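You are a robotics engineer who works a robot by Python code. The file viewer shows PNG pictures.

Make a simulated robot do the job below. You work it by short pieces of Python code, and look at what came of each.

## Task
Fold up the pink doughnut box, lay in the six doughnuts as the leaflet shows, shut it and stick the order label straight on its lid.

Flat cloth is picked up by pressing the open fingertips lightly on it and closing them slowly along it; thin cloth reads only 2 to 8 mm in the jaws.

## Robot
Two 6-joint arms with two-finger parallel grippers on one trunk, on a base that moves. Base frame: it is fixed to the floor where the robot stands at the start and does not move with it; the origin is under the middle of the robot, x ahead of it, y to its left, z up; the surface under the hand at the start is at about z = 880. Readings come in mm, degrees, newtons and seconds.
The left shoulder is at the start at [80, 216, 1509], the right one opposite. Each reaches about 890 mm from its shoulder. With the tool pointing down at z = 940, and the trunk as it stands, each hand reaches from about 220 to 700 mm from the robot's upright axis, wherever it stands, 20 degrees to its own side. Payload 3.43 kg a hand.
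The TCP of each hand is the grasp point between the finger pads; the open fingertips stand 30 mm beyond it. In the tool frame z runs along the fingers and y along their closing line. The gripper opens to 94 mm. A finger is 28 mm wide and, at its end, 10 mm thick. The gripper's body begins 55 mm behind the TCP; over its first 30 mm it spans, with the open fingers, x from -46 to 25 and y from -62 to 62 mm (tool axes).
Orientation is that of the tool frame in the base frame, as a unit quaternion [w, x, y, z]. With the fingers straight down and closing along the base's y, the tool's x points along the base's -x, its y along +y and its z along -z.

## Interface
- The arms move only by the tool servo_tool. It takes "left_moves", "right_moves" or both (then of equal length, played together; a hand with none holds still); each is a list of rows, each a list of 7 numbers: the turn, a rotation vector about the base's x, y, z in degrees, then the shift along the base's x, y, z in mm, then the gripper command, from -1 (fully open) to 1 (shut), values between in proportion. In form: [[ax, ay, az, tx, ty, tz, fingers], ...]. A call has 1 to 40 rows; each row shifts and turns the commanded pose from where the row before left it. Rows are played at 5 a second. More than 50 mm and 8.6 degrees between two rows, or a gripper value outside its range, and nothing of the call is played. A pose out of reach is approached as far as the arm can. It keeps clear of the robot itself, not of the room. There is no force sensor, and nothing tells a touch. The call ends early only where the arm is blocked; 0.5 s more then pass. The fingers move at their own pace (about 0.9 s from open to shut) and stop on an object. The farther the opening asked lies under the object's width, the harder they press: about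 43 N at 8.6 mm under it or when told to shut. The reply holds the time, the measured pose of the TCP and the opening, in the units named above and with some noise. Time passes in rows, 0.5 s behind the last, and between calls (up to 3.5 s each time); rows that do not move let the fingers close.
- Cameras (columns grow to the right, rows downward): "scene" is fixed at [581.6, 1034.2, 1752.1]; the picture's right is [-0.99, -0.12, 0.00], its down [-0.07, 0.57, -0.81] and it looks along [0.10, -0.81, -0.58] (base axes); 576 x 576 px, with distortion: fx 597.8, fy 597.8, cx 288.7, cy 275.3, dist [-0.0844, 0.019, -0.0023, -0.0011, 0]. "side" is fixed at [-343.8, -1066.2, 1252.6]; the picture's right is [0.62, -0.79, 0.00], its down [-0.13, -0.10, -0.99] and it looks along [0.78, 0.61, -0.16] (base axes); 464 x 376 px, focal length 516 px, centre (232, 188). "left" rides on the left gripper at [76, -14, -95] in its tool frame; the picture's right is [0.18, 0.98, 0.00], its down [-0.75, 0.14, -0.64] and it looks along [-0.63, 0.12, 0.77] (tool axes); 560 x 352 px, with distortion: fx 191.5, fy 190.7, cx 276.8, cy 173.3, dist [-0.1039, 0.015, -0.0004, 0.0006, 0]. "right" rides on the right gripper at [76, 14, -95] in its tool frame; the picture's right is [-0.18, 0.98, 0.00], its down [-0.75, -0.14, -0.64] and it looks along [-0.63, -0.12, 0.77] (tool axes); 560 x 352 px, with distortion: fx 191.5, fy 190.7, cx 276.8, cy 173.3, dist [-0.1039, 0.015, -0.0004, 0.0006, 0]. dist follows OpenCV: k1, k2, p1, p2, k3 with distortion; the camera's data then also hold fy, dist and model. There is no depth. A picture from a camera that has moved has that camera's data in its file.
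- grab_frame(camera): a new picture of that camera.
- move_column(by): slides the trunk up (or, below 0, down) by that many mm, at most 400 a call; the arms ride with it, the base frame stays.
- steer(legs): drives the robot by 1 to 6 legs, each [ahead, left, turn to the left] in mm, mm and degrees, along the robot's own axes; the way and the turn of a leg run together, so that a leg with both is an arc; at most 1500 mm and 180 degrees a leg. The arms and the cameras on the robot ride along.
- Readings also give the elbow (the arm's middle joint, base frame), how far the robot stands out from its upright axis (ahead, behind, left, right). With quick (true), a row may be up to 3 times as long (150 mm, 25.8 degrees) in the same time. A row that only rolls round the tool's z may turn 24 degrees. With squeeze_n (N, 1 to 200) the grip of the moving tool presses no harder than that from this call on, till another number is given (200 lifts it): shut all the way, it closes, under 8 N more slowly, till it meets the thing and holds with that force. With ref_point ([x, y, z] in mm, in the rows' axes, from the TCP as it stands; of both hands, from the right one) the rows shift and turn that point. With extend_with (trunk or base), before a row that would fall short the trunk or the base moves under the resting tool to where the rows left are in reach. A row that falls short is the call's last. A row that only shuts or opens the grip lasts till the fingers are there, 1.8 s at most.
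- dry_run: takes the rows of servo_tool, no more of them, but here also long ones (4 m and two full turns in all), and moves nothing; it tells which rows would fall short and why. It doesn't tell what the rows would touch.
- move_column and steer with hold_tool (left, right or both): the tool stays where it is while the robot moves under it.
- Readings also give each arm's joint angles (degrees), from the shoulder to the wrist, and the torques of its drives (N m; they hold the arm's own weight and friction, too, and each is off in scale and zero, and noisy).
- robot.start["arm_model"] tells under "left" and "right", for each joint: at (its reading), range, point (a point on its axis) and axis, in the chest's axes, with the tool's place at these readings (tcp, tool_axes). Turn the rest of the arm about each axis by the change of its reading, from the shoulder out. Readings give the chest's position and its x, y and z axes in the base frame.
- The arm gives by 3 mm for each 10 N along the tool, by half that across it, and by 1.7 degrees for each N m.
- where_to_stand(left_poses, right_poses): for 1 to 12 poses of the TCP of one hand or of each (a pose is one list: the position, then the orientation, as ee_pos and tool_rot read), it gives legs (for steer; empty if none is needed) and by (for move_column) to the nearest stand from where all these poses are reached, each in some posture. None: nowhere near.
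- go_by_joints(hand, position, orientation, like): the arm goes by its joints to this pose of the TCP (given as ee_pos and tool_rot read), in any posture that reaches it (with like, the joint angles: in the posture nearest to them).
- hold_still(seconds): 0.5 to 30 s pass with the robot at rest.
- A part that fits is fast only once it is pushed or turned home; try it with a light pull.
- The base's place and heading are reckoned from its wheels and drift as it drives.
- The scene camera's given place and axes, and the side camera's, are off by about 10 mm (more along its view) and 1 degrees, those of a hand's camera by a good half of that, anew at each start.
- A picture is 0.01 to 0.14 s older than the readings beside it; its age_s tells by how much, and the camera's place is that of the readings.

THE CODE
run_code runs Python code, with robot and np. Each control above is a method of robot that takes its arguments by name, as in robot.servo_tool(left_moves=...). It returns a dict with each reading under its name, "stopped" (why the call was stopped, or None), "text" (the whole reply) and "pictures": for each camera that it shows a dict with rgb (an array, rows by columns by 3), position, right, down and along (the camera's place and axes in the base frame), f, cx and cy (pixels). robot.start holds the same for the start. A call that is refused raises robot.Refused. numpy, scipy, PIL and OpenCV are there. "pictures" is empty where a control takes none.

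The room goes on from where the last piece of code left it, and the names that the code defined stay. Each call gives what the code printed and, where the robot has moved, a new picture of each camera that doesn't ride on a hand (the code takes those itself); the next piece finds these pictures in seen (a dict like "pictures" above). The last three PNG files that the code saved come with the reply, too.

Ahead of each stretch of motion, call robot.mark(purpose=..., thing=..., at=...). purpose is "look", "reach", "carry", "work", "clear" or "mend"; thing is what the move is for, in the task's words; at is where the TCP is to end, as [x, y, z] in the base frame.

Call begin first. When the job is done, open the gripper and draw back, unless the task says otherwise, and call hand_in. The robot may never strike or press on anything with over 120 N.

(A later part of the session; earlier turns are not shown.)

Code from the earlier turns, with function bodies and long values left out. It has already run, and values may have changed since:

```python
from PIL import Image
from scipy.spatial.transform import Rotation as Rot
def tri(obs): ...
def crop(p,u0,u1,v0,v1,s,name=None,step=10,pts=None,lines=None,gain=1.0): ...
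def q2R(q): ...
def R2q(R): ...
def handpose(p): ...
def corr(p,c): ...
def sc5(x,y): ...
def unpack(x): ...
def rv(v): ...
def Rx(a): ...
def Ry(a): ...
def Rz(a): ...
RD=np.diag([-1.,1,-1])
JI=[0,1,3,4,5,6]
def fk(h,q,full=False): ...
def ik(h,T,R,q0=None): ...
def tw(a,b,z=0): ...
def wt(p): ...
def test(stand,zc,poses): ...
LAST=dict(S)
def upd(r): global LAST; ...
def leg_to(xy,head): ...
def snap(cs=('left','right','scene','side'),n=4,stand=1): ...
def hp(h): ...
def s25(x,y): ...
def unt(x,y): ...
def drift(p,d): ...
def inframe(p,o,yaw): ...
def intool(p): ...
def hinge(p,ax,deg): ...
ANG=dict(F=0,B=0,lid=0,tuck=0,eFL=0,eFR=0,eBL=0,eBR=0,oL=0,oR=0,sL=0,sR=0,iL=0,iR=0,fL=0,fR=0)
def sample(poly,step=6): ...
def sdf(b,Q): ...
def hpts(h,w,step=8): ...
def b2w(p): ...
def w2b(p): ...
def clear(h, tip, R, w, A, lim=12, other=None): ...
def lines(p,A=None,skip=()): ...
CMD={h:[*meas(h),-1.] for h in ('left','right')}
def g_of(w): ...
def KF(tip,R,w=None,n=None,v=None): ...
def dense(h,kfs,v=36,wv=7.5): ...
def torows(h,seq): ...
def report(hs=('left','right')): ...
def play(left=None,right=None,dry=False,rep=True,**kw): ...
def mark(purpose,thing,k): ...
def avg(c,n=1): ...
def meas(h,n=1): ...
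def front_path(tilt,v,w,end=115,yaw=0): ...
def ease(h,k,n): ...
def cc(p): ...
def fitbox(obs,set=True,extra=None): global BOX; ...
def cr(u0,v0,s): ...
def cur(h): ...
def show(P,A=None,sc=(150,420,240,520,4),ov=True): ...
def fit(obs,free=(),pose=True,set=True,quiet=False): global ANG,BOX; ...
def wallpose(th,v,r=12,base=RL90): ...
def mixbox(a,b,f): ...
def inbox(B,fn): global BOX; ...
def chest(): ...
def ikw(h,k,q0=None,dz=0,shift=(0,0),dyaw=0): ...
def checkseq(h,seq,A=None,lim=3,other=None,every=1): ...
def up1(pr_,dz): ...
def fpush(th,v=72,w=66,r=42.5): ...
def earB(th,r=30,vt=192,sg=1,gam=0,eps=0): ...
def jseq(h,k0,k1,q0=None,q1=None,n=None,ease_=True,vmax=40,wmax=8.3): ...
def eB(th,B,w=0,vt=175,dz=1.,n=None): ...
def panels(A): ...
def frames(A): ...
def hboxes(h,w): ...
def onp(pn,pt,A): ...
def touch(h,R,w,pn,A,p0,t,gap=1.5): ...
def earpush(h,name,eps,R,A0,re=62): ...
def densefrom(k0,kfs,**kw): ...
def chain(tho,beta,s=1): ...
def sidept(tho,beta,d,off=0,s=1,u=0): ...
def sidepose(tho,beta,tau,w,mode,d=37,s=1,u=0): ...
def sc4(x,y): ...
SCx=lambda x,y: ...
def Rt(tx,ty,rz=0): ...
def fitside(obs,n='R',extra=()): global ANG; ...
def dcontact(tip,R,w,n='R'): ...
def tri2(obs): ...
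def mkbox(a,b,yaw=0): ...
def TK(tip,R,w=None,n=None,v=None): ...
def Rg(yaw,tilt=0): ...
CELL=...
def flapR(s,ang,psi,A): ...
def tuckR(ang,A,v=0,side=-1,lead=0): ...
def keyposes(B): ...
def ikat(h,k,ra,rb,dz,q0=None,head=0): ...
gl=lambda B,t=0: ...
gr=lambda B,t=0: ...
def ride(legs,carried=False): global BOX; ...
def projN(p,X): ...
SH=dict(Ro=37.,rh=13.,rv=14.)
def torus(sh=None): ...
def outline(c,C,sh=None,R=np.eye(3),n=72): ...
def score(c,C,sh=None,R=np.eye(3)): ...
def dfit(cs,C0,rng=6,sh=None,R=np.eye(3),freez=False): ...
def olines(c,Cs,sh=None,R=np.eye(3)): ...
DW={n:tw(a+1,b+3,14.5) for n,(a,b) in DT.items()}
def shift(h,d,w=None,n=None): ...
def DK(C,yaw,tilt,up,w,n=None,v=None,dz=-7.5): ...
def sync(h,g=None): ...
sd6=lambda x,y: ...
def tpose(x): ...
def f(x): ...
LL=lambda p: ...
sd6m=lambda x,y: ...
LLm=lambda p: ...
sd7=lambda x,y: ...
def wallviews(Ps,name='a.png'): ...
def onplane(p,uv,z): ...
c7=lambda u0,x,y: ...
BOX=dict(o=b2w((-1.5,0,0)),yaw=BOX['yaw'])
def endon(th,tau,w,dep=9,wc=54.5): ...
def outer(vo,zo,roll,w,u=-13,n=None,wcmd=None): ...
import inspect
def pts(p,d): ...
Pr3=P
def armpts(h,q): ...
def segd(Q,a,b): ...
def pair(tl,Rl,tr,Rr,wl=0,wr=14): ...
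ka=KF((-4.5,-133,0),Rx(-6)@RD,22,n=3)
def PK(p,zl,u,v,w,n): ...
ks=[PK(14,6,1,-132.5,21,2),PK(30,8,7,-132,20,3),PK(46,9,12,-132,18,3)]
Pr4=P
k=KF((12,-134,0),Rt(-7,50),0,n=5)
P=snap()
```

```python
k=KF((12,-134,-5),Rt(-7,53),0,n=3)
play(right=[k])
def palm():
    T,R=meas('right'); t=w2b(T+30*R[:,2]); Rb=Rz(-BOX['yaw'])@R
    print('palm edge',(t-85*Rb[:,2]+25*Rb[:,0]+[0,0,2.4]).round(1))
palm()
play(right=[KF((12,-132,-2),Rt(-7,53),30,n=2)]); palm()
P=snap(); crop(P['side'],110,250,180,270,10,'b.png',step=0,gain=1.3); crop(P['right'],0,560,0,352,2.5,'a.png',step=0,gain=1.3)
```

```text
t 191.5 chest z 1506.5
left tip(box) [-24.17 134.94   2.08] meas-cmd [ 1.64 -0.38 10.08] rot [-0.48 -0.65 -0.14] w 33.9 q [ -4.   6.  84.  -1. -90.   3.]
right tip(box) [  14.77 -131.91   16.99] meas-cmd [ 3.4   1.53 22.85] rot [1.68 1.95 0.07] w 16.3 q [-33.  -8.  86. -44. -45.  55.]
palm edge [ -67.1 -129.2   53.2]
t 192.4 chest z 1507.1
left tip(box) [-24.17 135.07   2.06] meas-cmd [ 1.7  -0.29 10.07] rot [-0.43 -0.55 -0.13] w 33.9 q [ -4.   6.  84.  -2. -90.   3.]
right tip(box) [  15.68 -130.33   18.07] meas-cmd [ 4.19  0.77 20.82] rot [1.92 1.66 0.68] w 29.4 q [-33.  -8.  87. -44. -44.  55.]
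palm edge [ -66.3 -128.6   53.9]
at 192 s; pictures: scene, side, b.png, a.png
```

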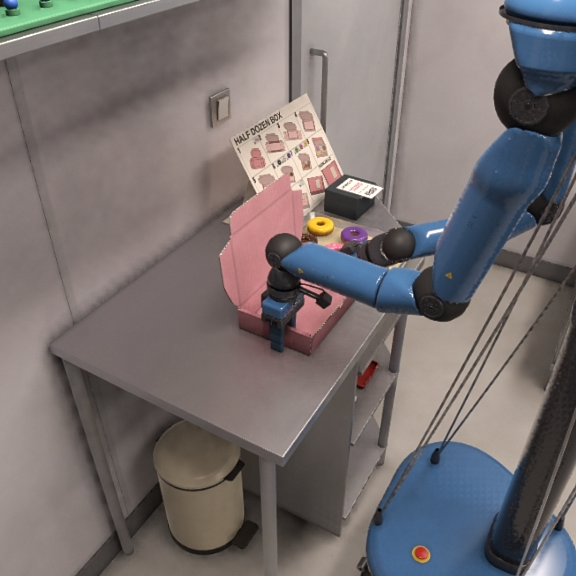

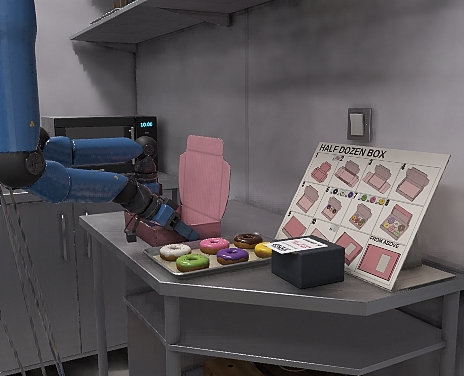

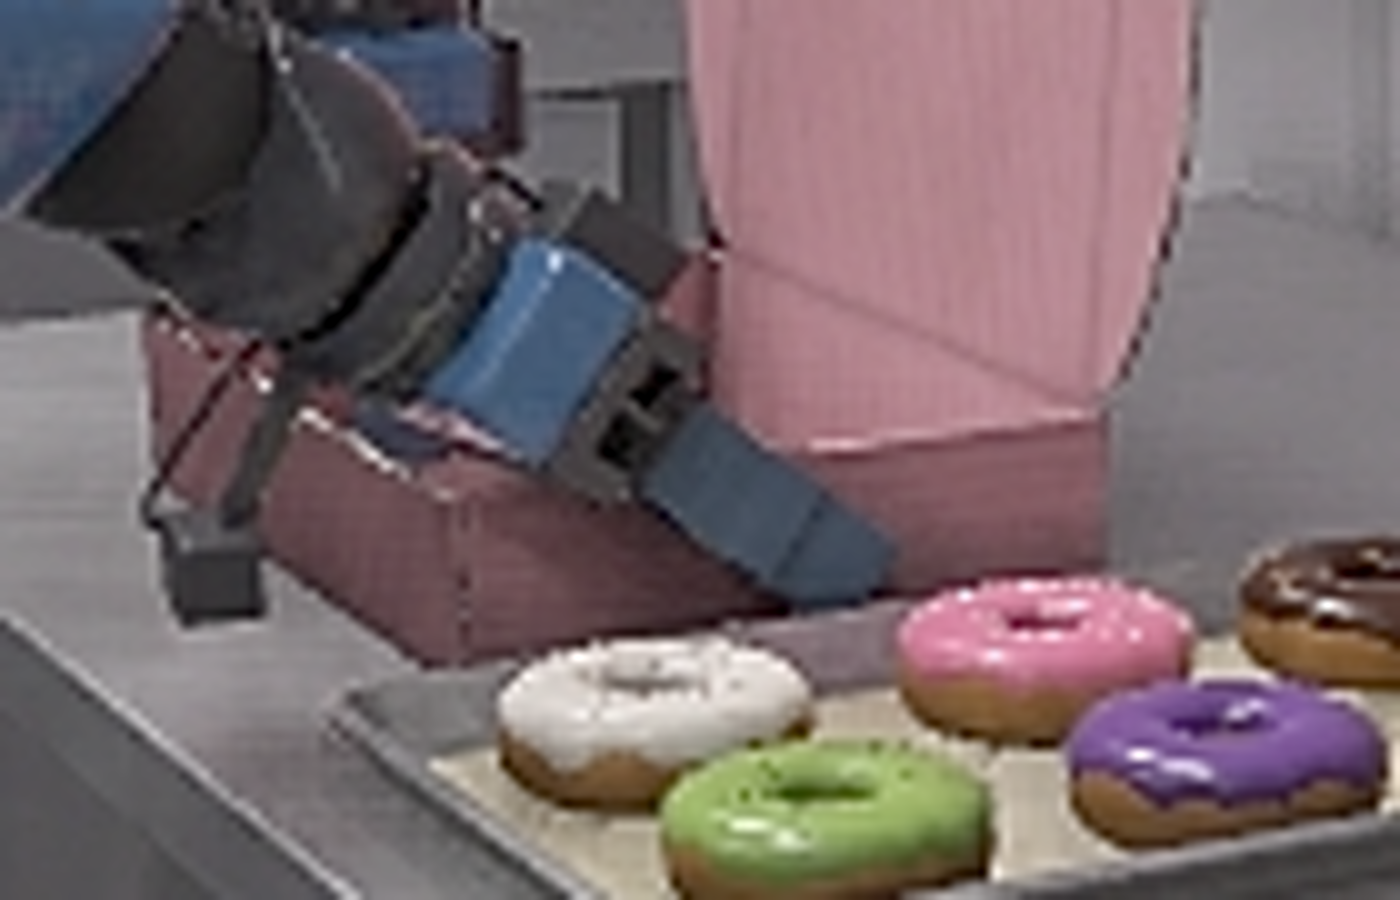

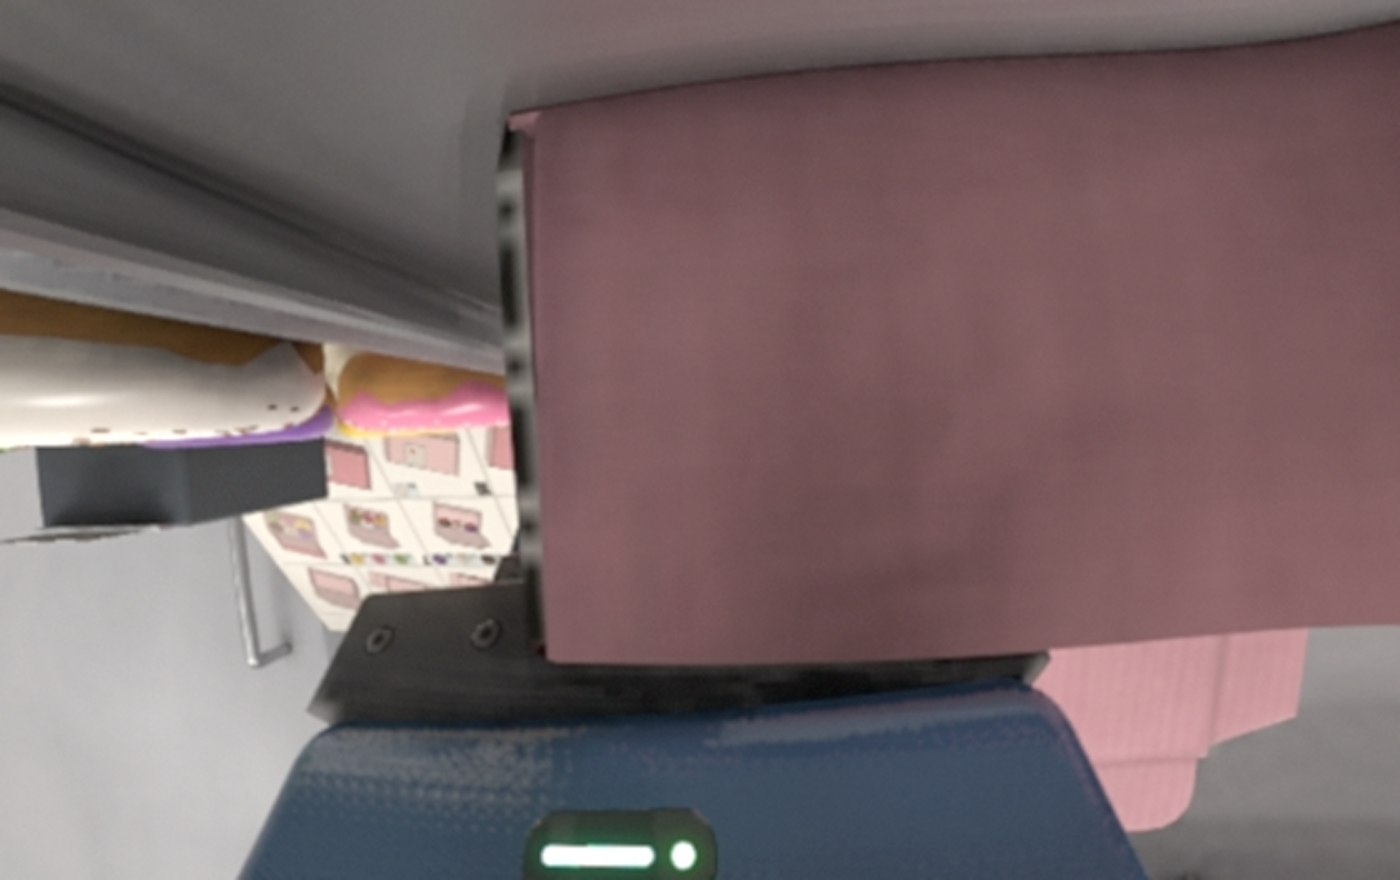

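```python
ks=[KF((12,-131,25),Rt(-6,49),32,n=2),KF((2,-127,24),Rt(-3,8),36,n=6)]
mark('clear','right side wall of the doughnut box',ks[-1])
play(right=ks); P=snap()
crop(P['right'],100,460,0,250,4,'a.png',step=0,gain=1.3)
crop(P['side'],110,250,180,270,10,'b.png',step=0,gain=1.3)
```

```text
t 195.1 chest z 1505.8
left tip(box) [-25.31 135.16   1.65] meas-cmd [0.74 0.03 9.66] rot [-0.87 -0.2  -0.2 ] w 33.7 q [ -4.   6.  84.  -1. -91.   3.]
right tip(box) [   0.9  -125.94   23.75] meas-cmd [-1.05  0.93 -0.24] rot [ 0.3   0.08 -0.21] w 35.3 q [-23.   9.  85.  -6. -88.  25.]
at 195 s; pictures: scene, side, a.png, b.png
```

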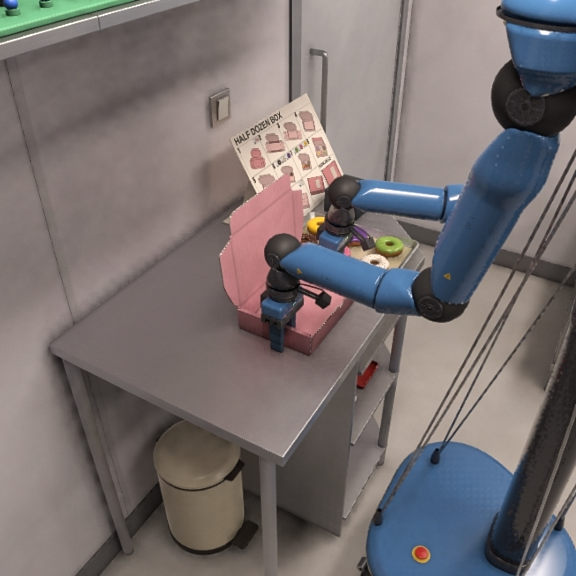

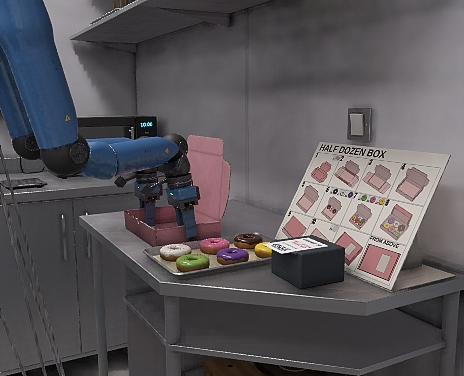

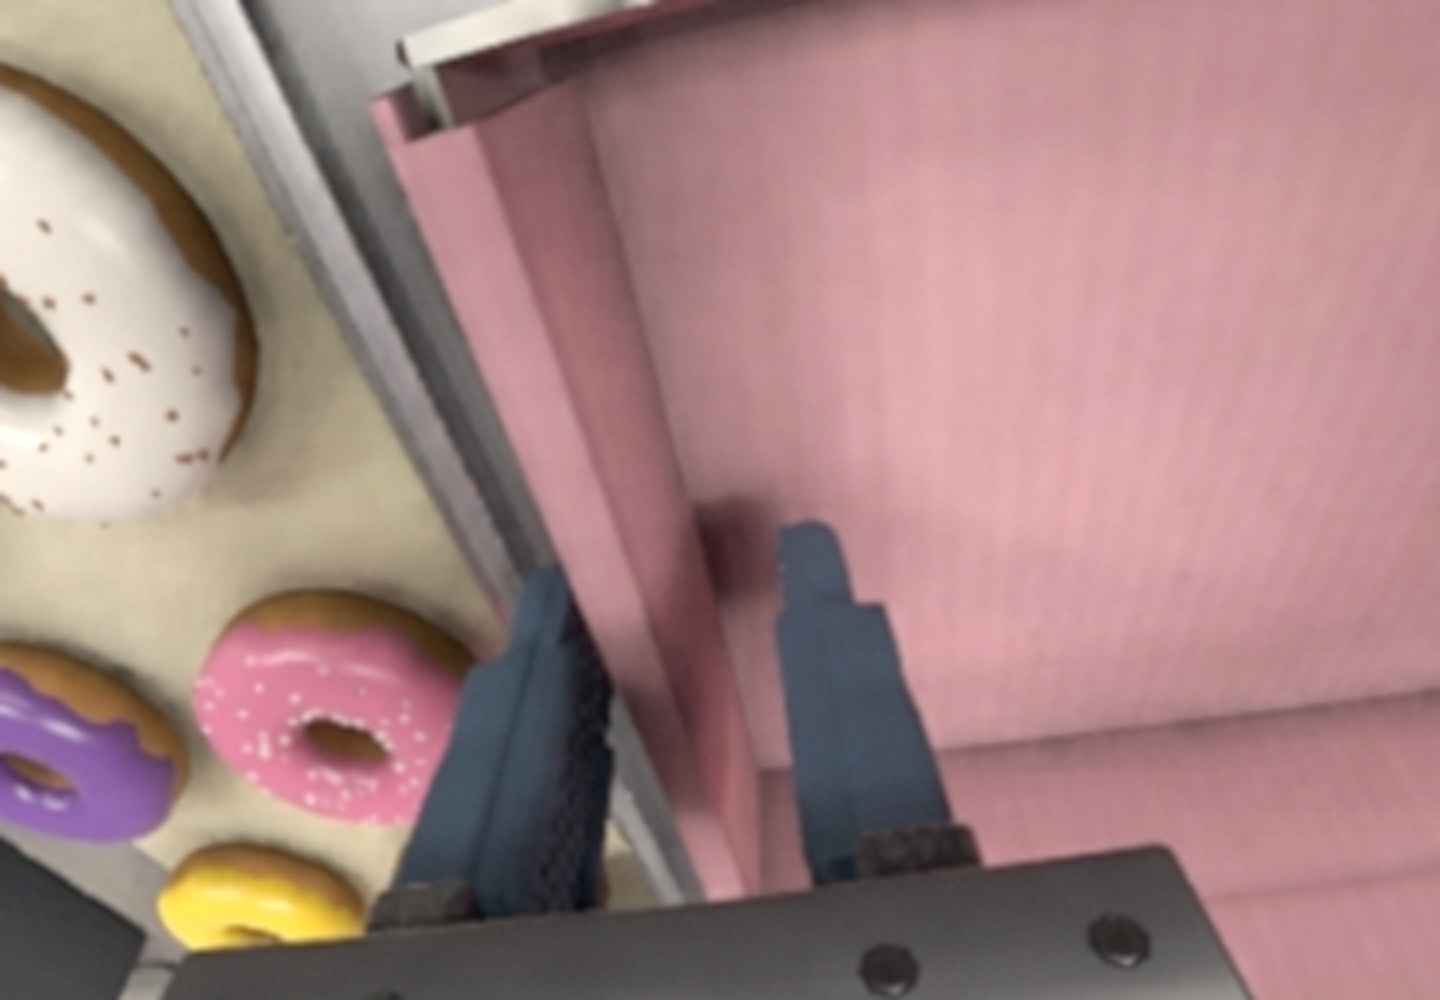

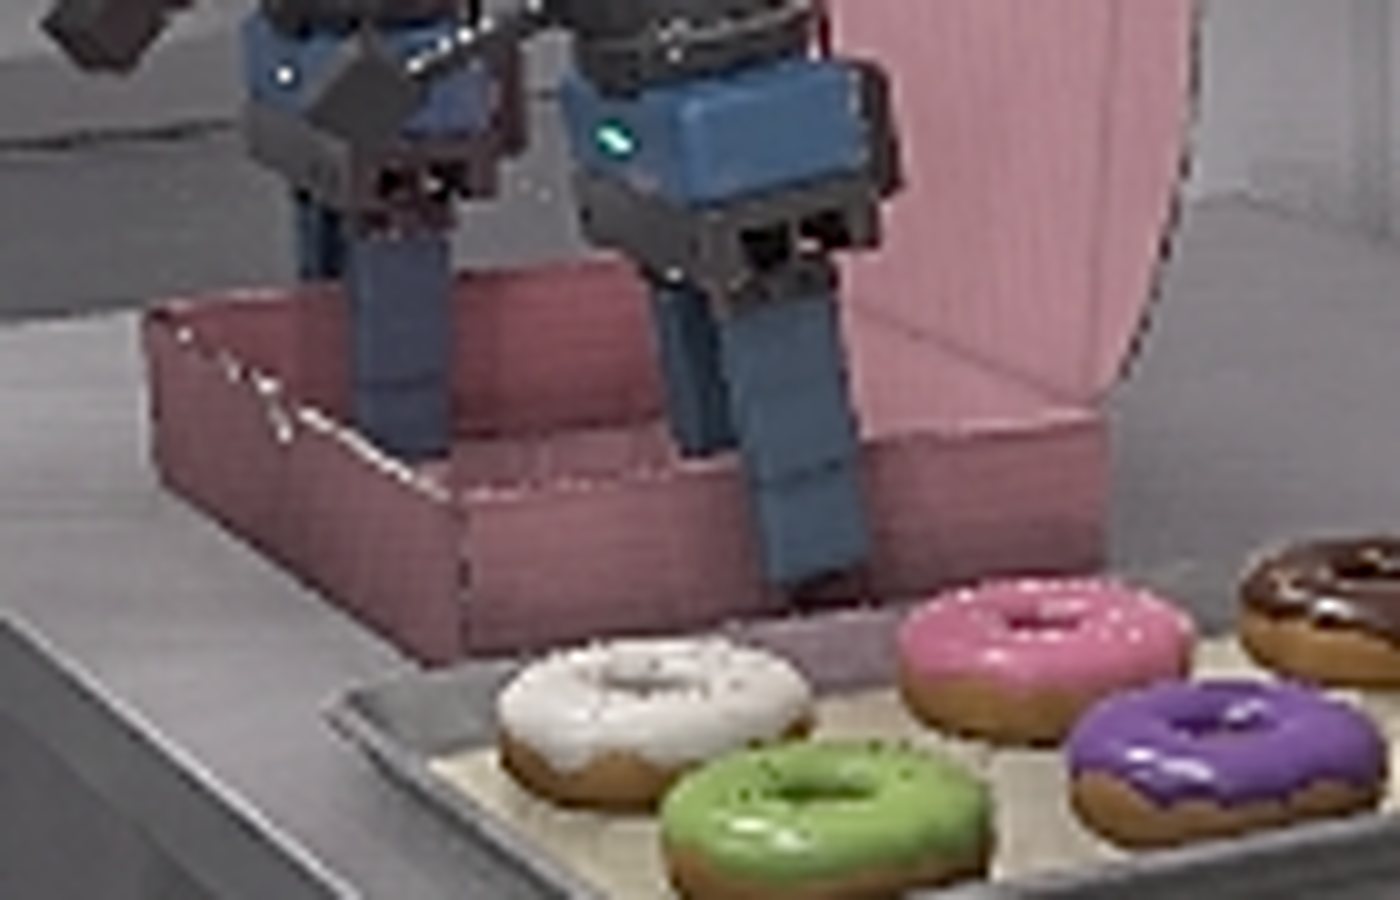

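```python
Plock=P
print(CELL,SH,{k:wt(v).round(1) for k,v in DW.items()})
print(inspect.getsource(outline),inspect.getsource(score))
R_=P['right']; c=cc(R_)
crop(R_,0,560,0,352,2.5,'a.png',step=0,gain=1.1,lines=lines(R_,ANG)+olines(c,list(DW.values())))
crop(P['left'],0,560,0,352,2.5,'b.png',step=0,gain=1.1,lines=lines(P['left'],ANG))
```

```text
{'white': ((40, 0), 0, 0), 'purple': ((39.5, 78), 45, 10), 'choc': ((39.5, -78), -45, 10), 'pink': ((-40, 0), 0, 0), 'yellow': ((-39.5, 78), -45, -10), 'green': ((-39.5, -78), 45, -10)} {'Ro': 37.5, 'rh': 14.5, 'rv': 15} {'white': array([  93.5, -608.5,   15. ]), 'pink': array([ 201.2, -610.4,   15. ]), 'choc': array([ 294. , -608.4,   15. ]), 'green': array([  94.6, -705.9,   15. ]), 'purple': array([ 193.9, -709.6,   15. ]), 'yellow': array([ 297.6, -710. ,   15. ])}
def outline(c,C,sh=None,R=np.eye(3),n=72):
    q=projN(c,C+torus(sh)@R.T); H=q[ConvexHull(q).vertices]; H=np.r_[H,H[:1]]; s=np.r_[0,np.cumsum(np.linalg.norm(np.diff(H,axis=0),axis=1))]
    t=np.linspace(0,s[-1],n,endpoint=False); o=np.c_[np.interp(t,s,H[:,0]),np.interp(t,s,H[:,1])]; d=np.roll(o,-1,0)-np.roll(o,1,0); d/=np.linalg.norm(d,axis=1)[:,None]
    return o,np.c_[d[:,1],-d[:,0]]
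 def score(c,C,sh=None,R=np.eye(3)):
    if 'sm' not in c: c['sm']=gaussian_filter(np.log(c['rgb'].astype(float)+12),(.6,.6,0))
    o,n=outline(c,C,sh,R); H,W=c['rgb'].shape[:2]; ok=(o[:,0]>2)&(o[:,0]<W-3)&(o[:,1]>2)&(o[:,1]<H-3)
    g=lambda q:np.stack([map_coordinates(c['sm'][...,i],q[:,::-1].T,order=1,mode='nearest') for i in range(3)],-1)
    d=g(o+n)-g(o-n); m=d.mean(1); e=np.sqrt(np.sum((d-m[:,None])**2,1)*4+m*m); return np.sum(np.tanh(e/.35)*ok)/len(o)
at 195 s; pictures: a.png, b.png
```

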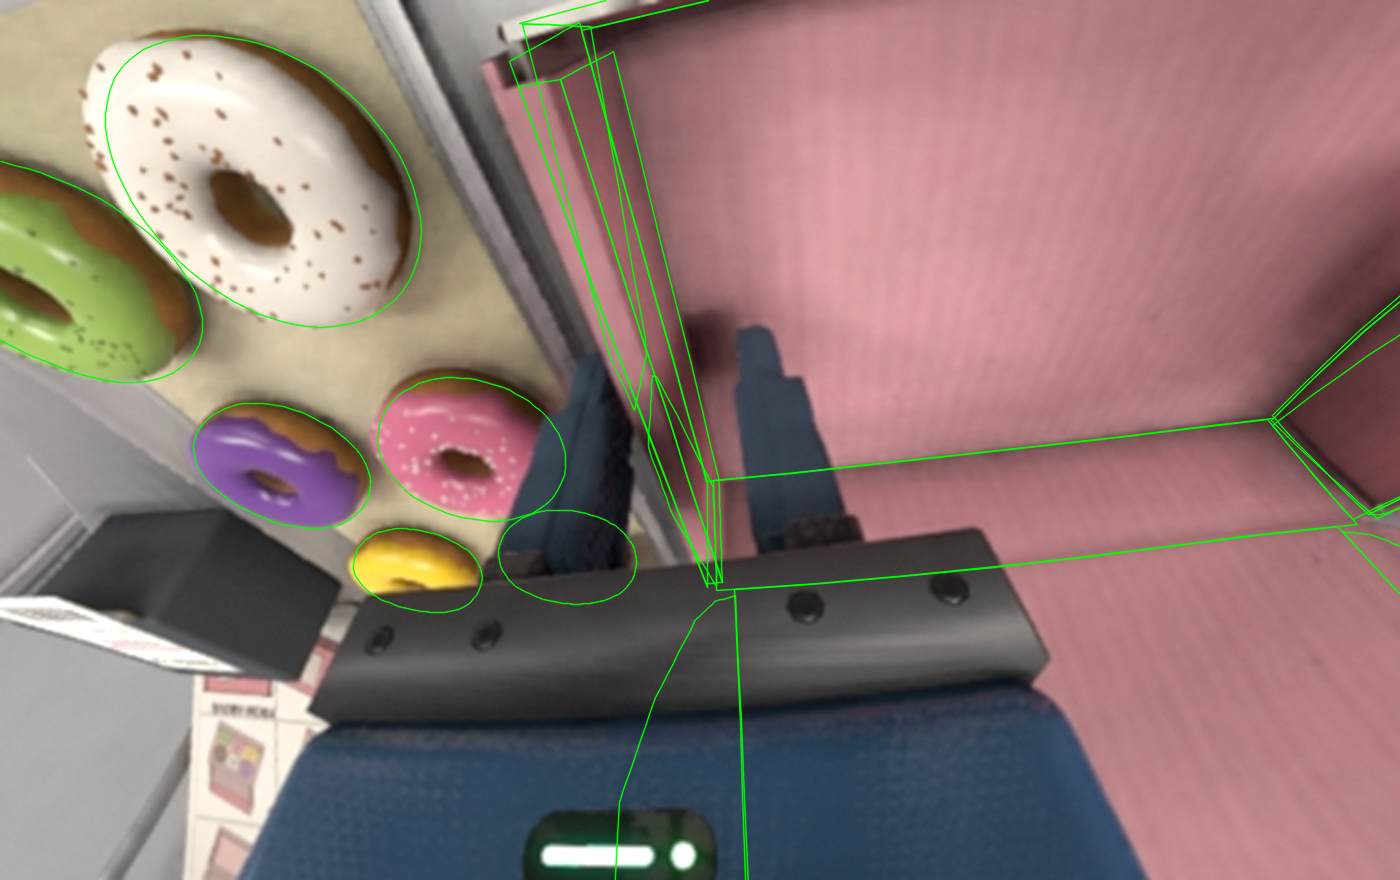

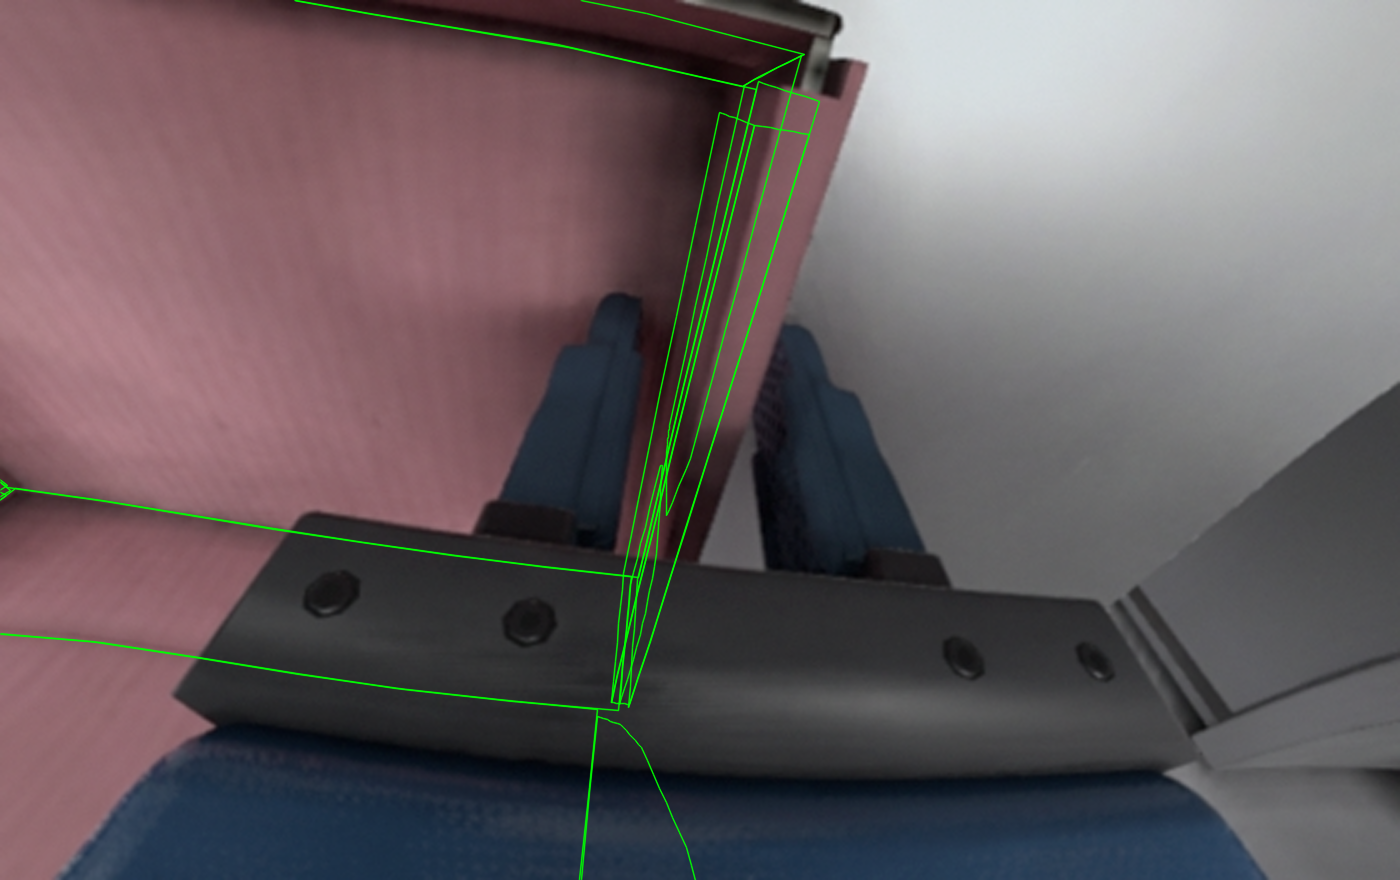

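```python
from scipy.spatial.transform import Slerp
def flow(h,keys,v=40,wv=7.8,v0=12,v1=10,acc=14,start=None):
    "rounded path through key frames; key['r'] is the corner's blend length, key['v'] the speed on the leg to it"
    T,R,g=start or CMD[h]; P_=[T+30*R[:,2]]; Rs=[R]; G=[g]; V=[v]; r_=[0]
    for k in keys:
        P_.append(k['T']+30*k['R'][:,2]); Rs.append(k['R']); G.append(G[-1] if k.get('g') is None else k['g']); V.append(k.get('v') or v); r_.append(k.get('r',25))
    P_=np.array(P_); n=len(keys); sl=Slerp(np.arange(n+1),Rot.from_matrix(Rs))
    Ls=np.array([max(np.linalg.norm(P_[i+1]-P_[i]),np.degrees(Rot.from_matrix(Rs[i+1]@Rs[i].T).magnitude())*2,1e-3) for i in range(n)])
    lin=lambda s:np.array([np.interp(s,np.arange(n+1),P_[:,j]) for j in range(3)]).T
    S=np.linspace(0,n,n*120+1); X=lin(S); Q=sl(S).as_matrix()
    for i in range(1,n):
        a=min(r_[i]/Ls[i-1],.5 if i>1 else .95); b=min(r_[i]/Ls[i],.5 if i<n-1 else .95)
        m=(S>i-a)&(S<i+b)
        if not m.any(): continue
        t=np.where(S[m]<i,(S[m]-(i-a))/a/2,.5+(S[m]-i)/b/2)[:,None]
        X[m]=(1-t)**2*lin([i-a])+2*t*(1-t)*P_[i]+t*t*lin([i+b])
        ra,rb=[Rot.from_matrix(sl(x).as_matrix()@Rs[i].T).as_rotvec() for x in (i-a,i+b)]
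        Q[m]=Rot.from_rotvec((1-t)**2*ra+t*t*rb).as_matrix()@Rs[i]
    Tt=X-30*Q[:,:,2]; dr=np.degrees((Rot.from_matrix(Q[1:])*Rot.from_matrix(Q[:-1]).inv()).as_rotvec())
    ang=np.linalg.norm(dr,axis=1); ds=np.maximum(np.maximum(np.linalg.norm(np.diff(Tt,axis=0),axis=1),np.linalg.norm(np.diff(X,axis=0),axis=1)),ang*v/wv)+1e-6
    sp=np.array(V)[np.minimum(np.floor(S[:-1]+1e-9).astype(int)+1,n)].astype(float); sp[0]=min(sp[0],v0); sp[-1]=min(sp[-1],v1)
    for i in range(1,len(sp)): sp[i]=min(sp[i],np.sqrt(sp[i-1]**2+2*acc*ds[i]))
    for i in range(len(sp)-2,-1,-1): sp[i]=min(sp[i],np.sqrt(sp[i+1]**2+2*acc*ds[i]))
    tt=np.r_[0,np.cumsum(ds/sp)]; N=max(1,int(np.ceil(tt[-1]))); idx=np.minimum(np.searchsorted(tt,np.linspace(0,tt[-1],N+1)[1:]-1e-9),len(S)-1)
    return [(Tt[j],Q[j],float(np.interp(S[j],np.arange(n+1),G))) for j in idx]
def reach(h,seq):
    q=LAST[h+'_joint angles']; out=[]; qs=[]
    for T,R,g in seq:
        q,e=ikw(h,dict(T=T,R=R),q); out.append(round(e,1)); qs.append(q[JI])
    qs=np.array(qs); print(len(seq),'rows; ik err',max(out),'q min',qs.min(0).round(),'max',qs.max(0).round(),'max step',np.abs(np.diff(qs,axis=0)).max(0).round() if len(qs)>1 else '')
def dclear(k,w,skip,Ds):
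    "room of the open hand to the other doughnuts and to the tray's rim"
    Q=k['T']+hpts('right',w,4)@k['R'].T; Q=Q[Q[:,2]<881+60]; o={}
    for n,C in Ds.items():
        if n==skip: continue
        r=np.hypot(*(Q[:,:2]-C[:2]).T); o[n]=float((np.hypot(r-23,Q[:,2]-C[2])-14.7).min())
    t=np.array([wt(q) for q in Q[Q[:,2]<881+18]])
    if len(t):
        f=12*np.clip(t[:,2],0,17)/17; o['rim']=float(np.min([t[:,1]-(-753-f),(-565+f)-t[:,1],t[:,0]-(45-f),(344+f)-t[:,0]]))
    return {n:round(x,1) for n,x in o.items() if x<12}
PLAN={'purple':((39.5,78.5),45,10),'white':((39.5,0),45,10),'choc':((39.5,-78.5),-45,10),'yellow':((-39.5,78.5),-45,-10),'pink':((-39.5,0),45,-10),'green':((-39.5,-78.5),45,-10)}
Ds=dict(DW); inbox={}
for n,(c,yaw,tilt) in PLAN.items():
    C=b2w((*c,17))
    for y in ([yaw] if c[1] else [45,-45]):
        k=DK(C,y,tilt,0,80); ku=DK(C,y,tilt,62,80)
        print(n,'put',y,ikw('right',k)[0][JI].round(),round(ikw('right',k)[1],1),ikw('right',ku)[0][JI].round(),round(ikw('right',ku)[1],1),clear('right',w2b(k['T']+30*k['R'][:,2]),Rg(y,tilt),80,ANG,lim=5),clear('right',w2b(ku['T']+30*ku['R'][:,2]),Rg(y,tilt),80,ANG,lim=12),{a:b for a,b in dclear(k,80,n,inbox).items() if a!='rim'})
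    for y in sorted({yaw,int(np.sign(yaw)*60),-yaw}):
        k=DK(DW[n],y,tilt,0,86); ku=DK(DW[n],y,tilt,60,86); print('    pick',y,ikw('right',k)[0][JI].round(),round(ikw('right',k)[1],1),round(ikw('right',ku)[1],1),dclear(k,86,n,Ds))
    Ds.pop(n); inbox[n]=C
```

```text
purple put 45 [-37.  34.  43.   1. -67.  -6.] 0.0 [-37.  29.  64.   1. -83.  -6.] 0.0 [('B', 'tip-', 3.8), ('sL', 'fing+', 3.9), ('iL', 'tip+', 2.0), ('iL', 'fing+', 2.5)] [] {}
    pick -45 [  3.   8.  82.  -7. -84.  45.] 0.0 0.0 {'rim': 3.0}
    pick 45 [ 11.   9.  81.   8. -85. -54.] 0.0 0.0 {'rim': -0.0}
    pick 60 [ 11.  11.  79.   9. -87. -69.] 0.0 0.0 {'green': 10.2, 'rim': 8.7}
white put 45 [-30.  23.  61.   2. -75. -13.] 0.0 [-30.  20.  77.   2. -88. -13.] 0.0 [('B', 'tip-', 4.3)] [] {'purple': 3.8}
white put -45 [-35.  30.  50. -10. -79.  84.] 0.0 [-36.  28.  65. -10. -92.  83.] 0.0 [('B', 'tip+', 4.3)] [] {'purple': 3.7}
    pick -45 [-15.  -6.  99.  -9. -88.  62.] 0.0 0.0 {'rim': 1.6}
    pick 45 [ -5.  -8. 100.   6. -85. -38.] 0.0 0.0 {'rim': 1.8}
    pick 60 [ -4.  -7.  99.   8. -87. -54.] 0.0 0.0 {'rim': 0.4}
choc put -45 [-28.  21.  65. -10. -83.  76.] 0.0 [-29.  20.  78. -10. -95.  75.] 0.0 [('B', 'tip+', 3.8), ('sR', 'fing-', 3.9), ('iR', 'tip-', 2.0), ('iR', 'fing-', 2.5)] [] {'white': 3.7}
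    pick -60 [-10.  31.  48. -10. -76.  74.] 0.0 0.0 {'pink': 3.2, 'rim': 3.3}
    pick -45 [ -9.  29.  52.  -9. -76.  58.] 0.0 0.0 {'rim': 1.5}
    pick 45 [ -3.  27.  55.   7. -75. -41.] 0.0 0.0 {'rim': 1.6}
yellow put -45 [-39.  30.  51.  10. -82.  84.] 0.0 [-38.  28.  66.  10. -94.  85.] 0.0 [('F', 'tip-', 3.7), ('sL', 'fing+', 3.9), ('iL', 'tip+', 2.0), ('iL', 'fing+', 2.5)] [] {'purple': 4.1}
    pick -60 [  9.  46.  20.   8. -73.  50.] 0.0 0.0 {'rim': -2.4}
    pick -45 [  8.  50.  12.   7. -70.  36.] 3.1 0.0 {'rim': 1.1}
    pick 45 [  2.  50.  12.  -8. -69. -42.] 1.4 0.0 {'rim': 1.2}
pink put 45 [-37.  26.  57.  -1. -93.  -6.] 0.0 [ -37.   27.   67.   -1. -104.   -6.] 0.0 [('F', 'tip+', 3.6)] [] {'white': 4.1, 'yellow': 3.7}
pink put -45 [-31.  20.  67.  10. -89.  78.] 0.0 [ -30.   19.   79.   10. -100.   79.] 0.0 [('F', 'tip-', 3.6)] [] {'white': 4.1, 'yellow': 3.8}
    pick -45 [ -3.  19.  67.   8. -93.  50.] 0.0 0.0 {'rim': 5.1}
    pick 45 [ -9.  21.  65.  -6. -94. -34.] 0.0 0.0 {'rim': 2.0}
    pick 60 [-10.  19.  67.  -7. -93. -48.] 0.0 0.0 {'rim': 10.7}
green put 45 [-29.  17.  70.  -2. -97. -14.] 0.0 [ -29.   18.   80.   -2. -108.  -14.] 0.0 [('F', 'tip+', 3.7), ('sR', 'fing-', 3.9), ('iR', 'tip-', 2.0), ('iR', 'fing-', 2.5)] [] {'choc': 4.1, 'pink': 3.7}
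    pick -45 [  11.    2.   90.    6. -100.   36.] 0.0 0.0 {'rim': 5.3}
    pick 45 [  3.   1.  91.  -7. -99. -46.] 0.0 0.0 {'rim': 5.4}
    pick 60 [  2.  -0.  92.  -9. -97. -60.] 0.0 0.0 {'rim': 3.6}
at 195 s; pictures: none, as the robot has not moved
```

```python
tip,Rf=flapR(1,0,20,ANG); print(tip,Rf.round(2))
kwait=KF(tip+[-8,75,0],Rf,30)
sl=flow('left',[dict(KF((-25.5,135,78),Rx(2)@RD,34),r=14),dict(KF((20,215,150),Rx(-8)@Rz(-45)@RD,32),r=60),kwait])
reach('left',sl); checkseq('left',sl,lim=4)
k=DK(DW['purple'],57,10,42,88)
sr=flow('right',[dict(KF((1,-129,80),Rt(-1,8),36),r=14),dict(DK(DW['purple']+[0,0,0],57,10,72,88),r=45),k])
reach('right',sr); checkseq('right',sr,lim=4)
for T,R,g in sr: print(w2b(T+30*R[:,2]).round(0),round((1-g)*47),end='; ')
```

```text
[107.62 144.5  188.83] [[-0.04  0.99 -0.1 ]
 [ 0.94  0.   -0.34]
 [-0.34 -0.11 -0.93]]
16 rows; ik err 4.0 q min [  -4.    6.   68.   -2. -115.  -98.] max [ 14.  37.  99.  20. -92.   3.] max step [ 3.  4.  6.  2.  6. 10.]
11 rows; ik err 0.0 q min [-22.   5.  88.  -5. -98. -66.] max [ 12.   9.  99.   9. -91.  24.] max step [ 5.  1.  6.  2.  5. 12.]
[   2. -128.   41.] 36; [   1. -129.   71.] 36; [   4. -154.   80.] 42; [   7. -179.   80.] 49; [  10. -206.   79.] 56; [  13. -231.   79.] 62; [  16. -258.   79.] 69; [  19. -283.   79.] 76; [  22. -308.   76.] 83; [  25. -325.   64.] 88; [  27. -326.   49.] 88;
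at 195 s; pictures: none, as the robot has not moved
```

```python
kwait=KF((75,225,165),Ry(-14)@Rf,30)
sl=flow('left',[dict(KF((-25.5,135,78),Rx(2)@RD,34),r=14),dict(KF((10,205,130),Rx(-8)@Ry(-6)@Rz(-45)@RD,32),r=60),kwait])
reach('left',sl); checkseq('left',sl,lim=4)
mark('reach','purple doughnut',k)
play(left=sl,right=sr,squeeze_n=200)
P=snap(); c=cc(P['right'])
for n in DW:
    C,s=dfit([c],DW[n]); print(n,wt(C).round(1),(C-DW[n]).round(1),round(s,2))
    if n=='purple': Cp=C
crop(P['right'],0,560,0,352,2.5,'a.png',step=0,lines=olines(c,[Cp]+[DW[n] for n in DW if n!='purple'])+lines(P['right'],ANG))
crop(P['left'],0,560,0,352,2.5,'b.png',step=0,gain=1.2,lines=lines(P['left'],ANG))
crop(P['scene'],190,400,160,380,5,'c.png',step=0)
```

```text
16 rows; ik err 0.0 q min [  -4.    6.   86.   -2. -108. -103.] max [ 17.  24. 101.  23. -92.   3.] max step [ 3.  2.  6.  2.  6. 10.]
t 199.3 chest z 1506.1
left tip(box) [ 75.43 225.75 165.06] meas-cmd [0.49 0.66 0.1 ] rot [ 0.2   0.07 -0.12] w 30.6 q [  17.   24.   86.   22. -109. -103.]
right tip(box) [  26.71 -323.63   49.98] meas-cmd [-0.19  2.03  1.  ] rot [ 0.27  0.33 -0.03] w 88.0 q [ 12.   9.  89.   9. -95. -66.]
white [  92.8 -611.4   15. ] [-1.7 -2.4  0. ] 0.67
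pink [ 199.6 -610.3   15. ] [-1.4  0.7  0. ] 0.58
choc [ 294.7 -613.6   15. ] [-1.4 -5.1  0. ] 0.87
green [  92.7 -709.2   15. ] [-3.1 -2.4  0. ] 0.53
purple [ 194.6 -711.7   15. ] [-0.2 -2.1  0. ] 0.91
yellow [ 297.2 -712.4   15. ] [-1.2 -2.   0. ] 0.64
at 199 s; pictures: scene, side, a.png, b.png, c.png
```

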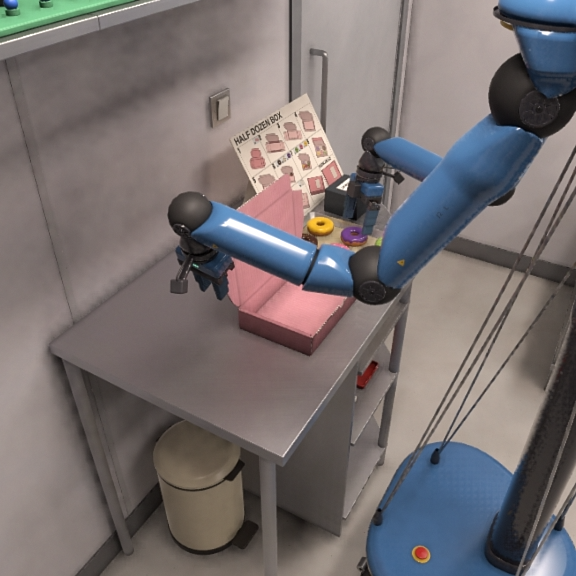

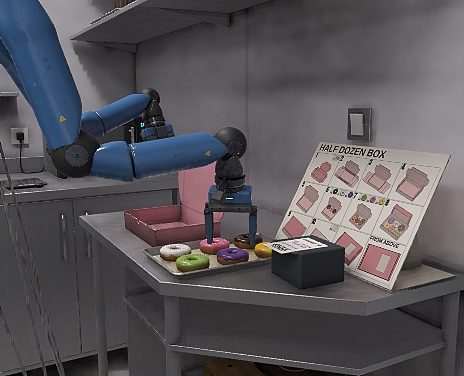

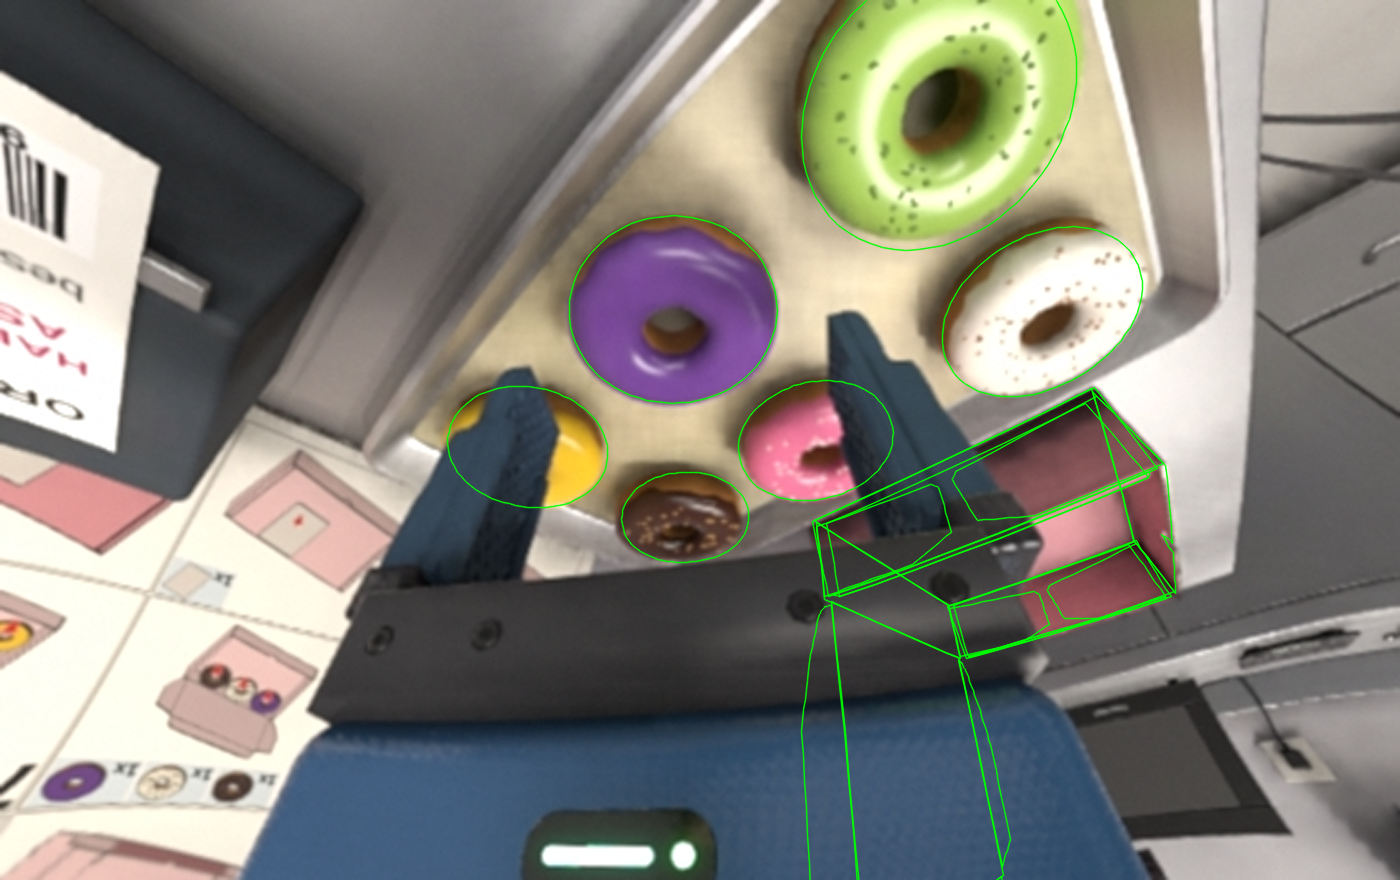

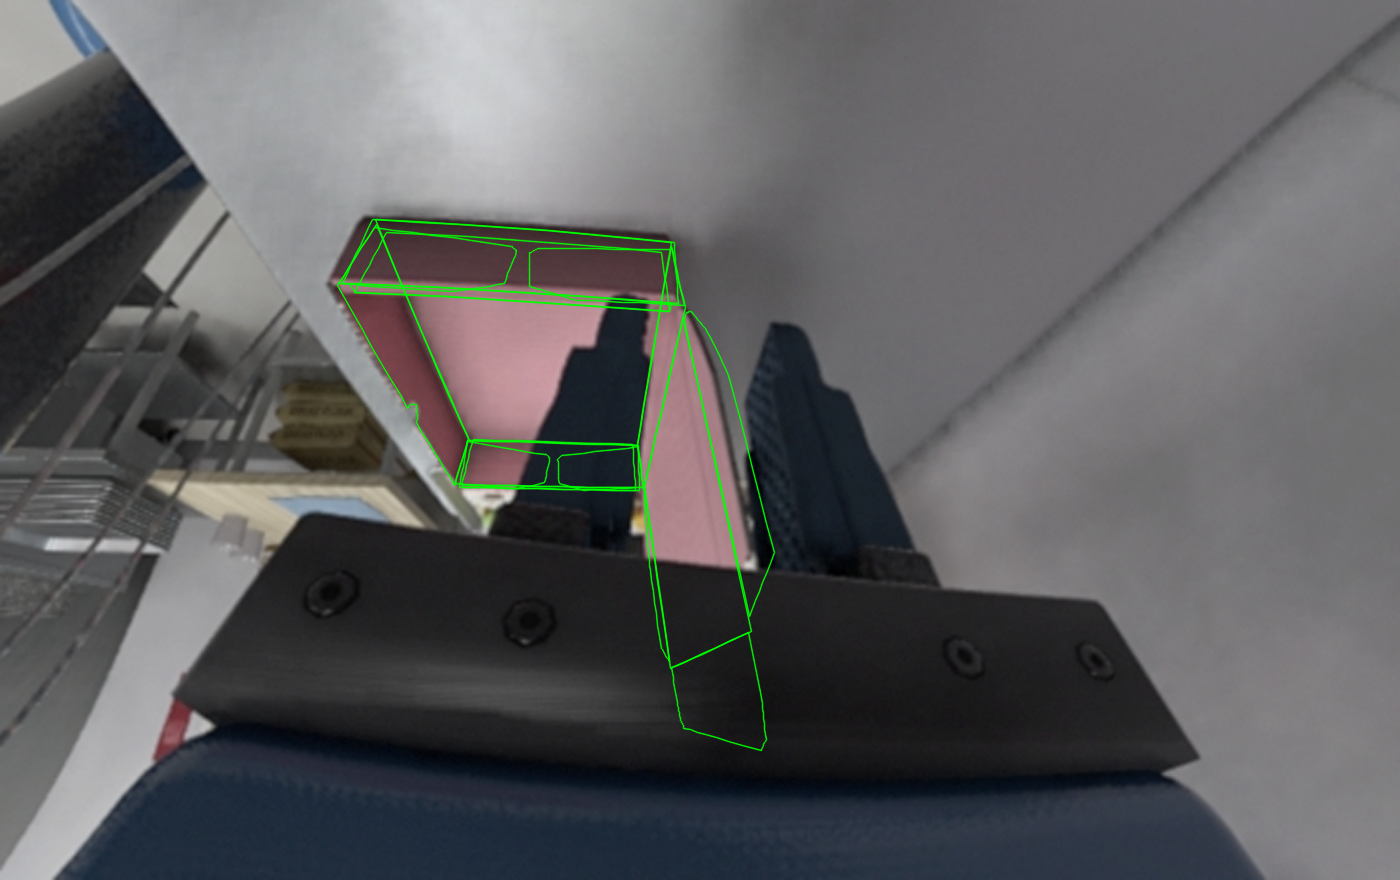

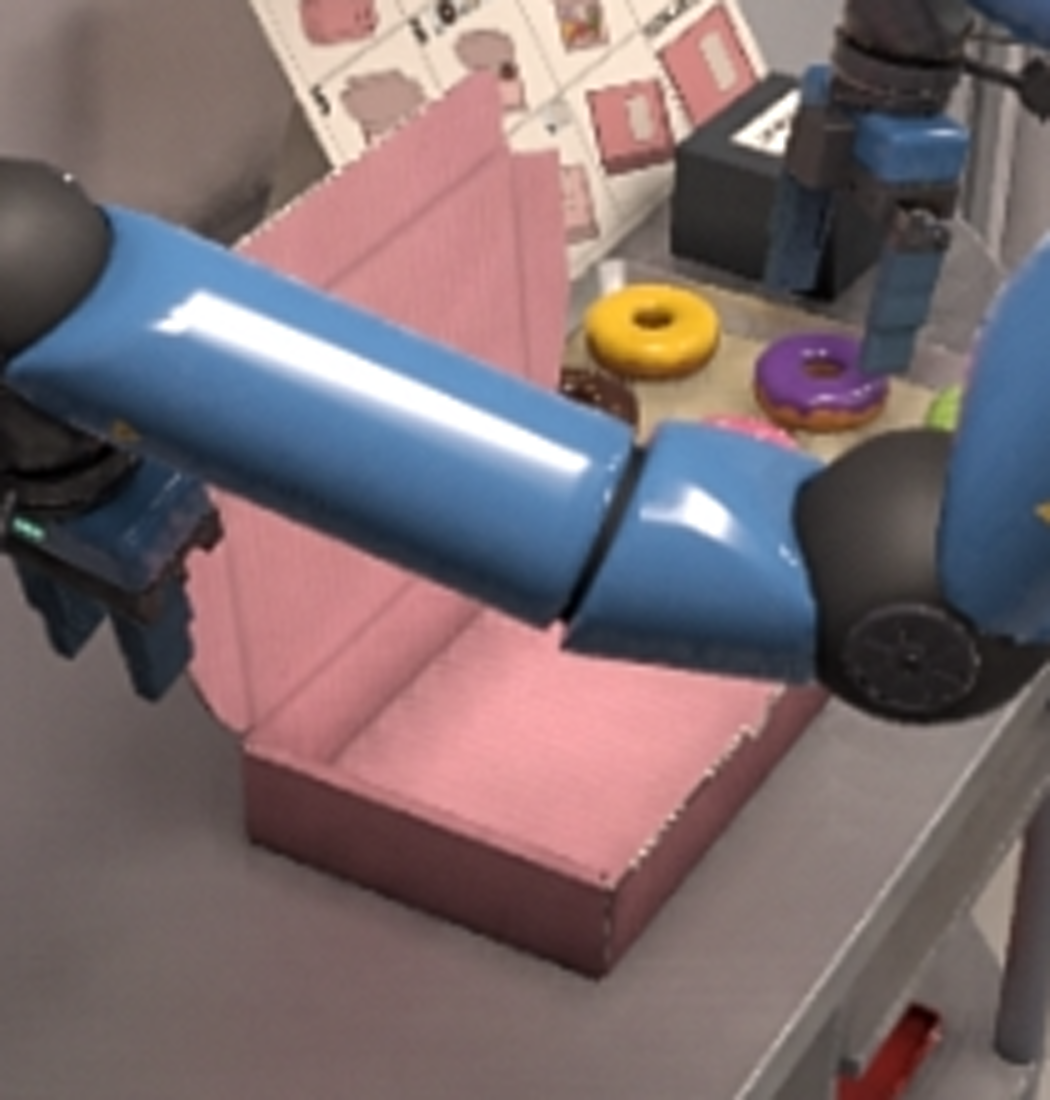

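```python
DW['purple']=Cp
def grip(n,yaw,tilt,w=86,dz=-7.5):
    k=DK(DW[n],yaw,tilt,0,w,dz=dz)
    play(right=flow('right',[k],v=24,v0=14,v1=8),rep=False,squeeze_n=200)
    play(right=[dict(k,g=1.,n=1)],squeeze_n=5)
    p=snap(('right',))['right']; c=cc(p); C,s=dfit([c],DW[n],rng=4)
    T,R=meas('right',4); off=R.T@(C-(T+30*R[:,2]))
    print(n,'moved',(C-DW[n]).round(1),'score',round(s,2),'in hand',off.round(1),'w',LAST['right_gripper_width'])
    crop(p,100,460,0,250,3,'a.png',step=0,lines=olines(c,[C]))
    return off
off=grip('purple',57,10)
```

```text
t 201.7 chest z 1506.1
left tip(box) [ 75.38 225.93 164.98] meas-cmd [0.43 0.84 0.01] rot [ 0.19  0.07 -0.11] w 30.6 q [  17.   24.   86.   22. -109. -103.]
right tip(box) [  30.02 -320.14    8.29] meas-cmd [-1.7   1.58  0.68] rot [-0.03  0.07  0.07] w 74.8 q [ 12.  10.  81.   9. -87. -67.]
purple moved [-2.3  1.3  0. ] score 0.85 in hand [ 1.7  0.  -7.1] w 74.8
at 202 s; pictures: scene, side, a.png
```

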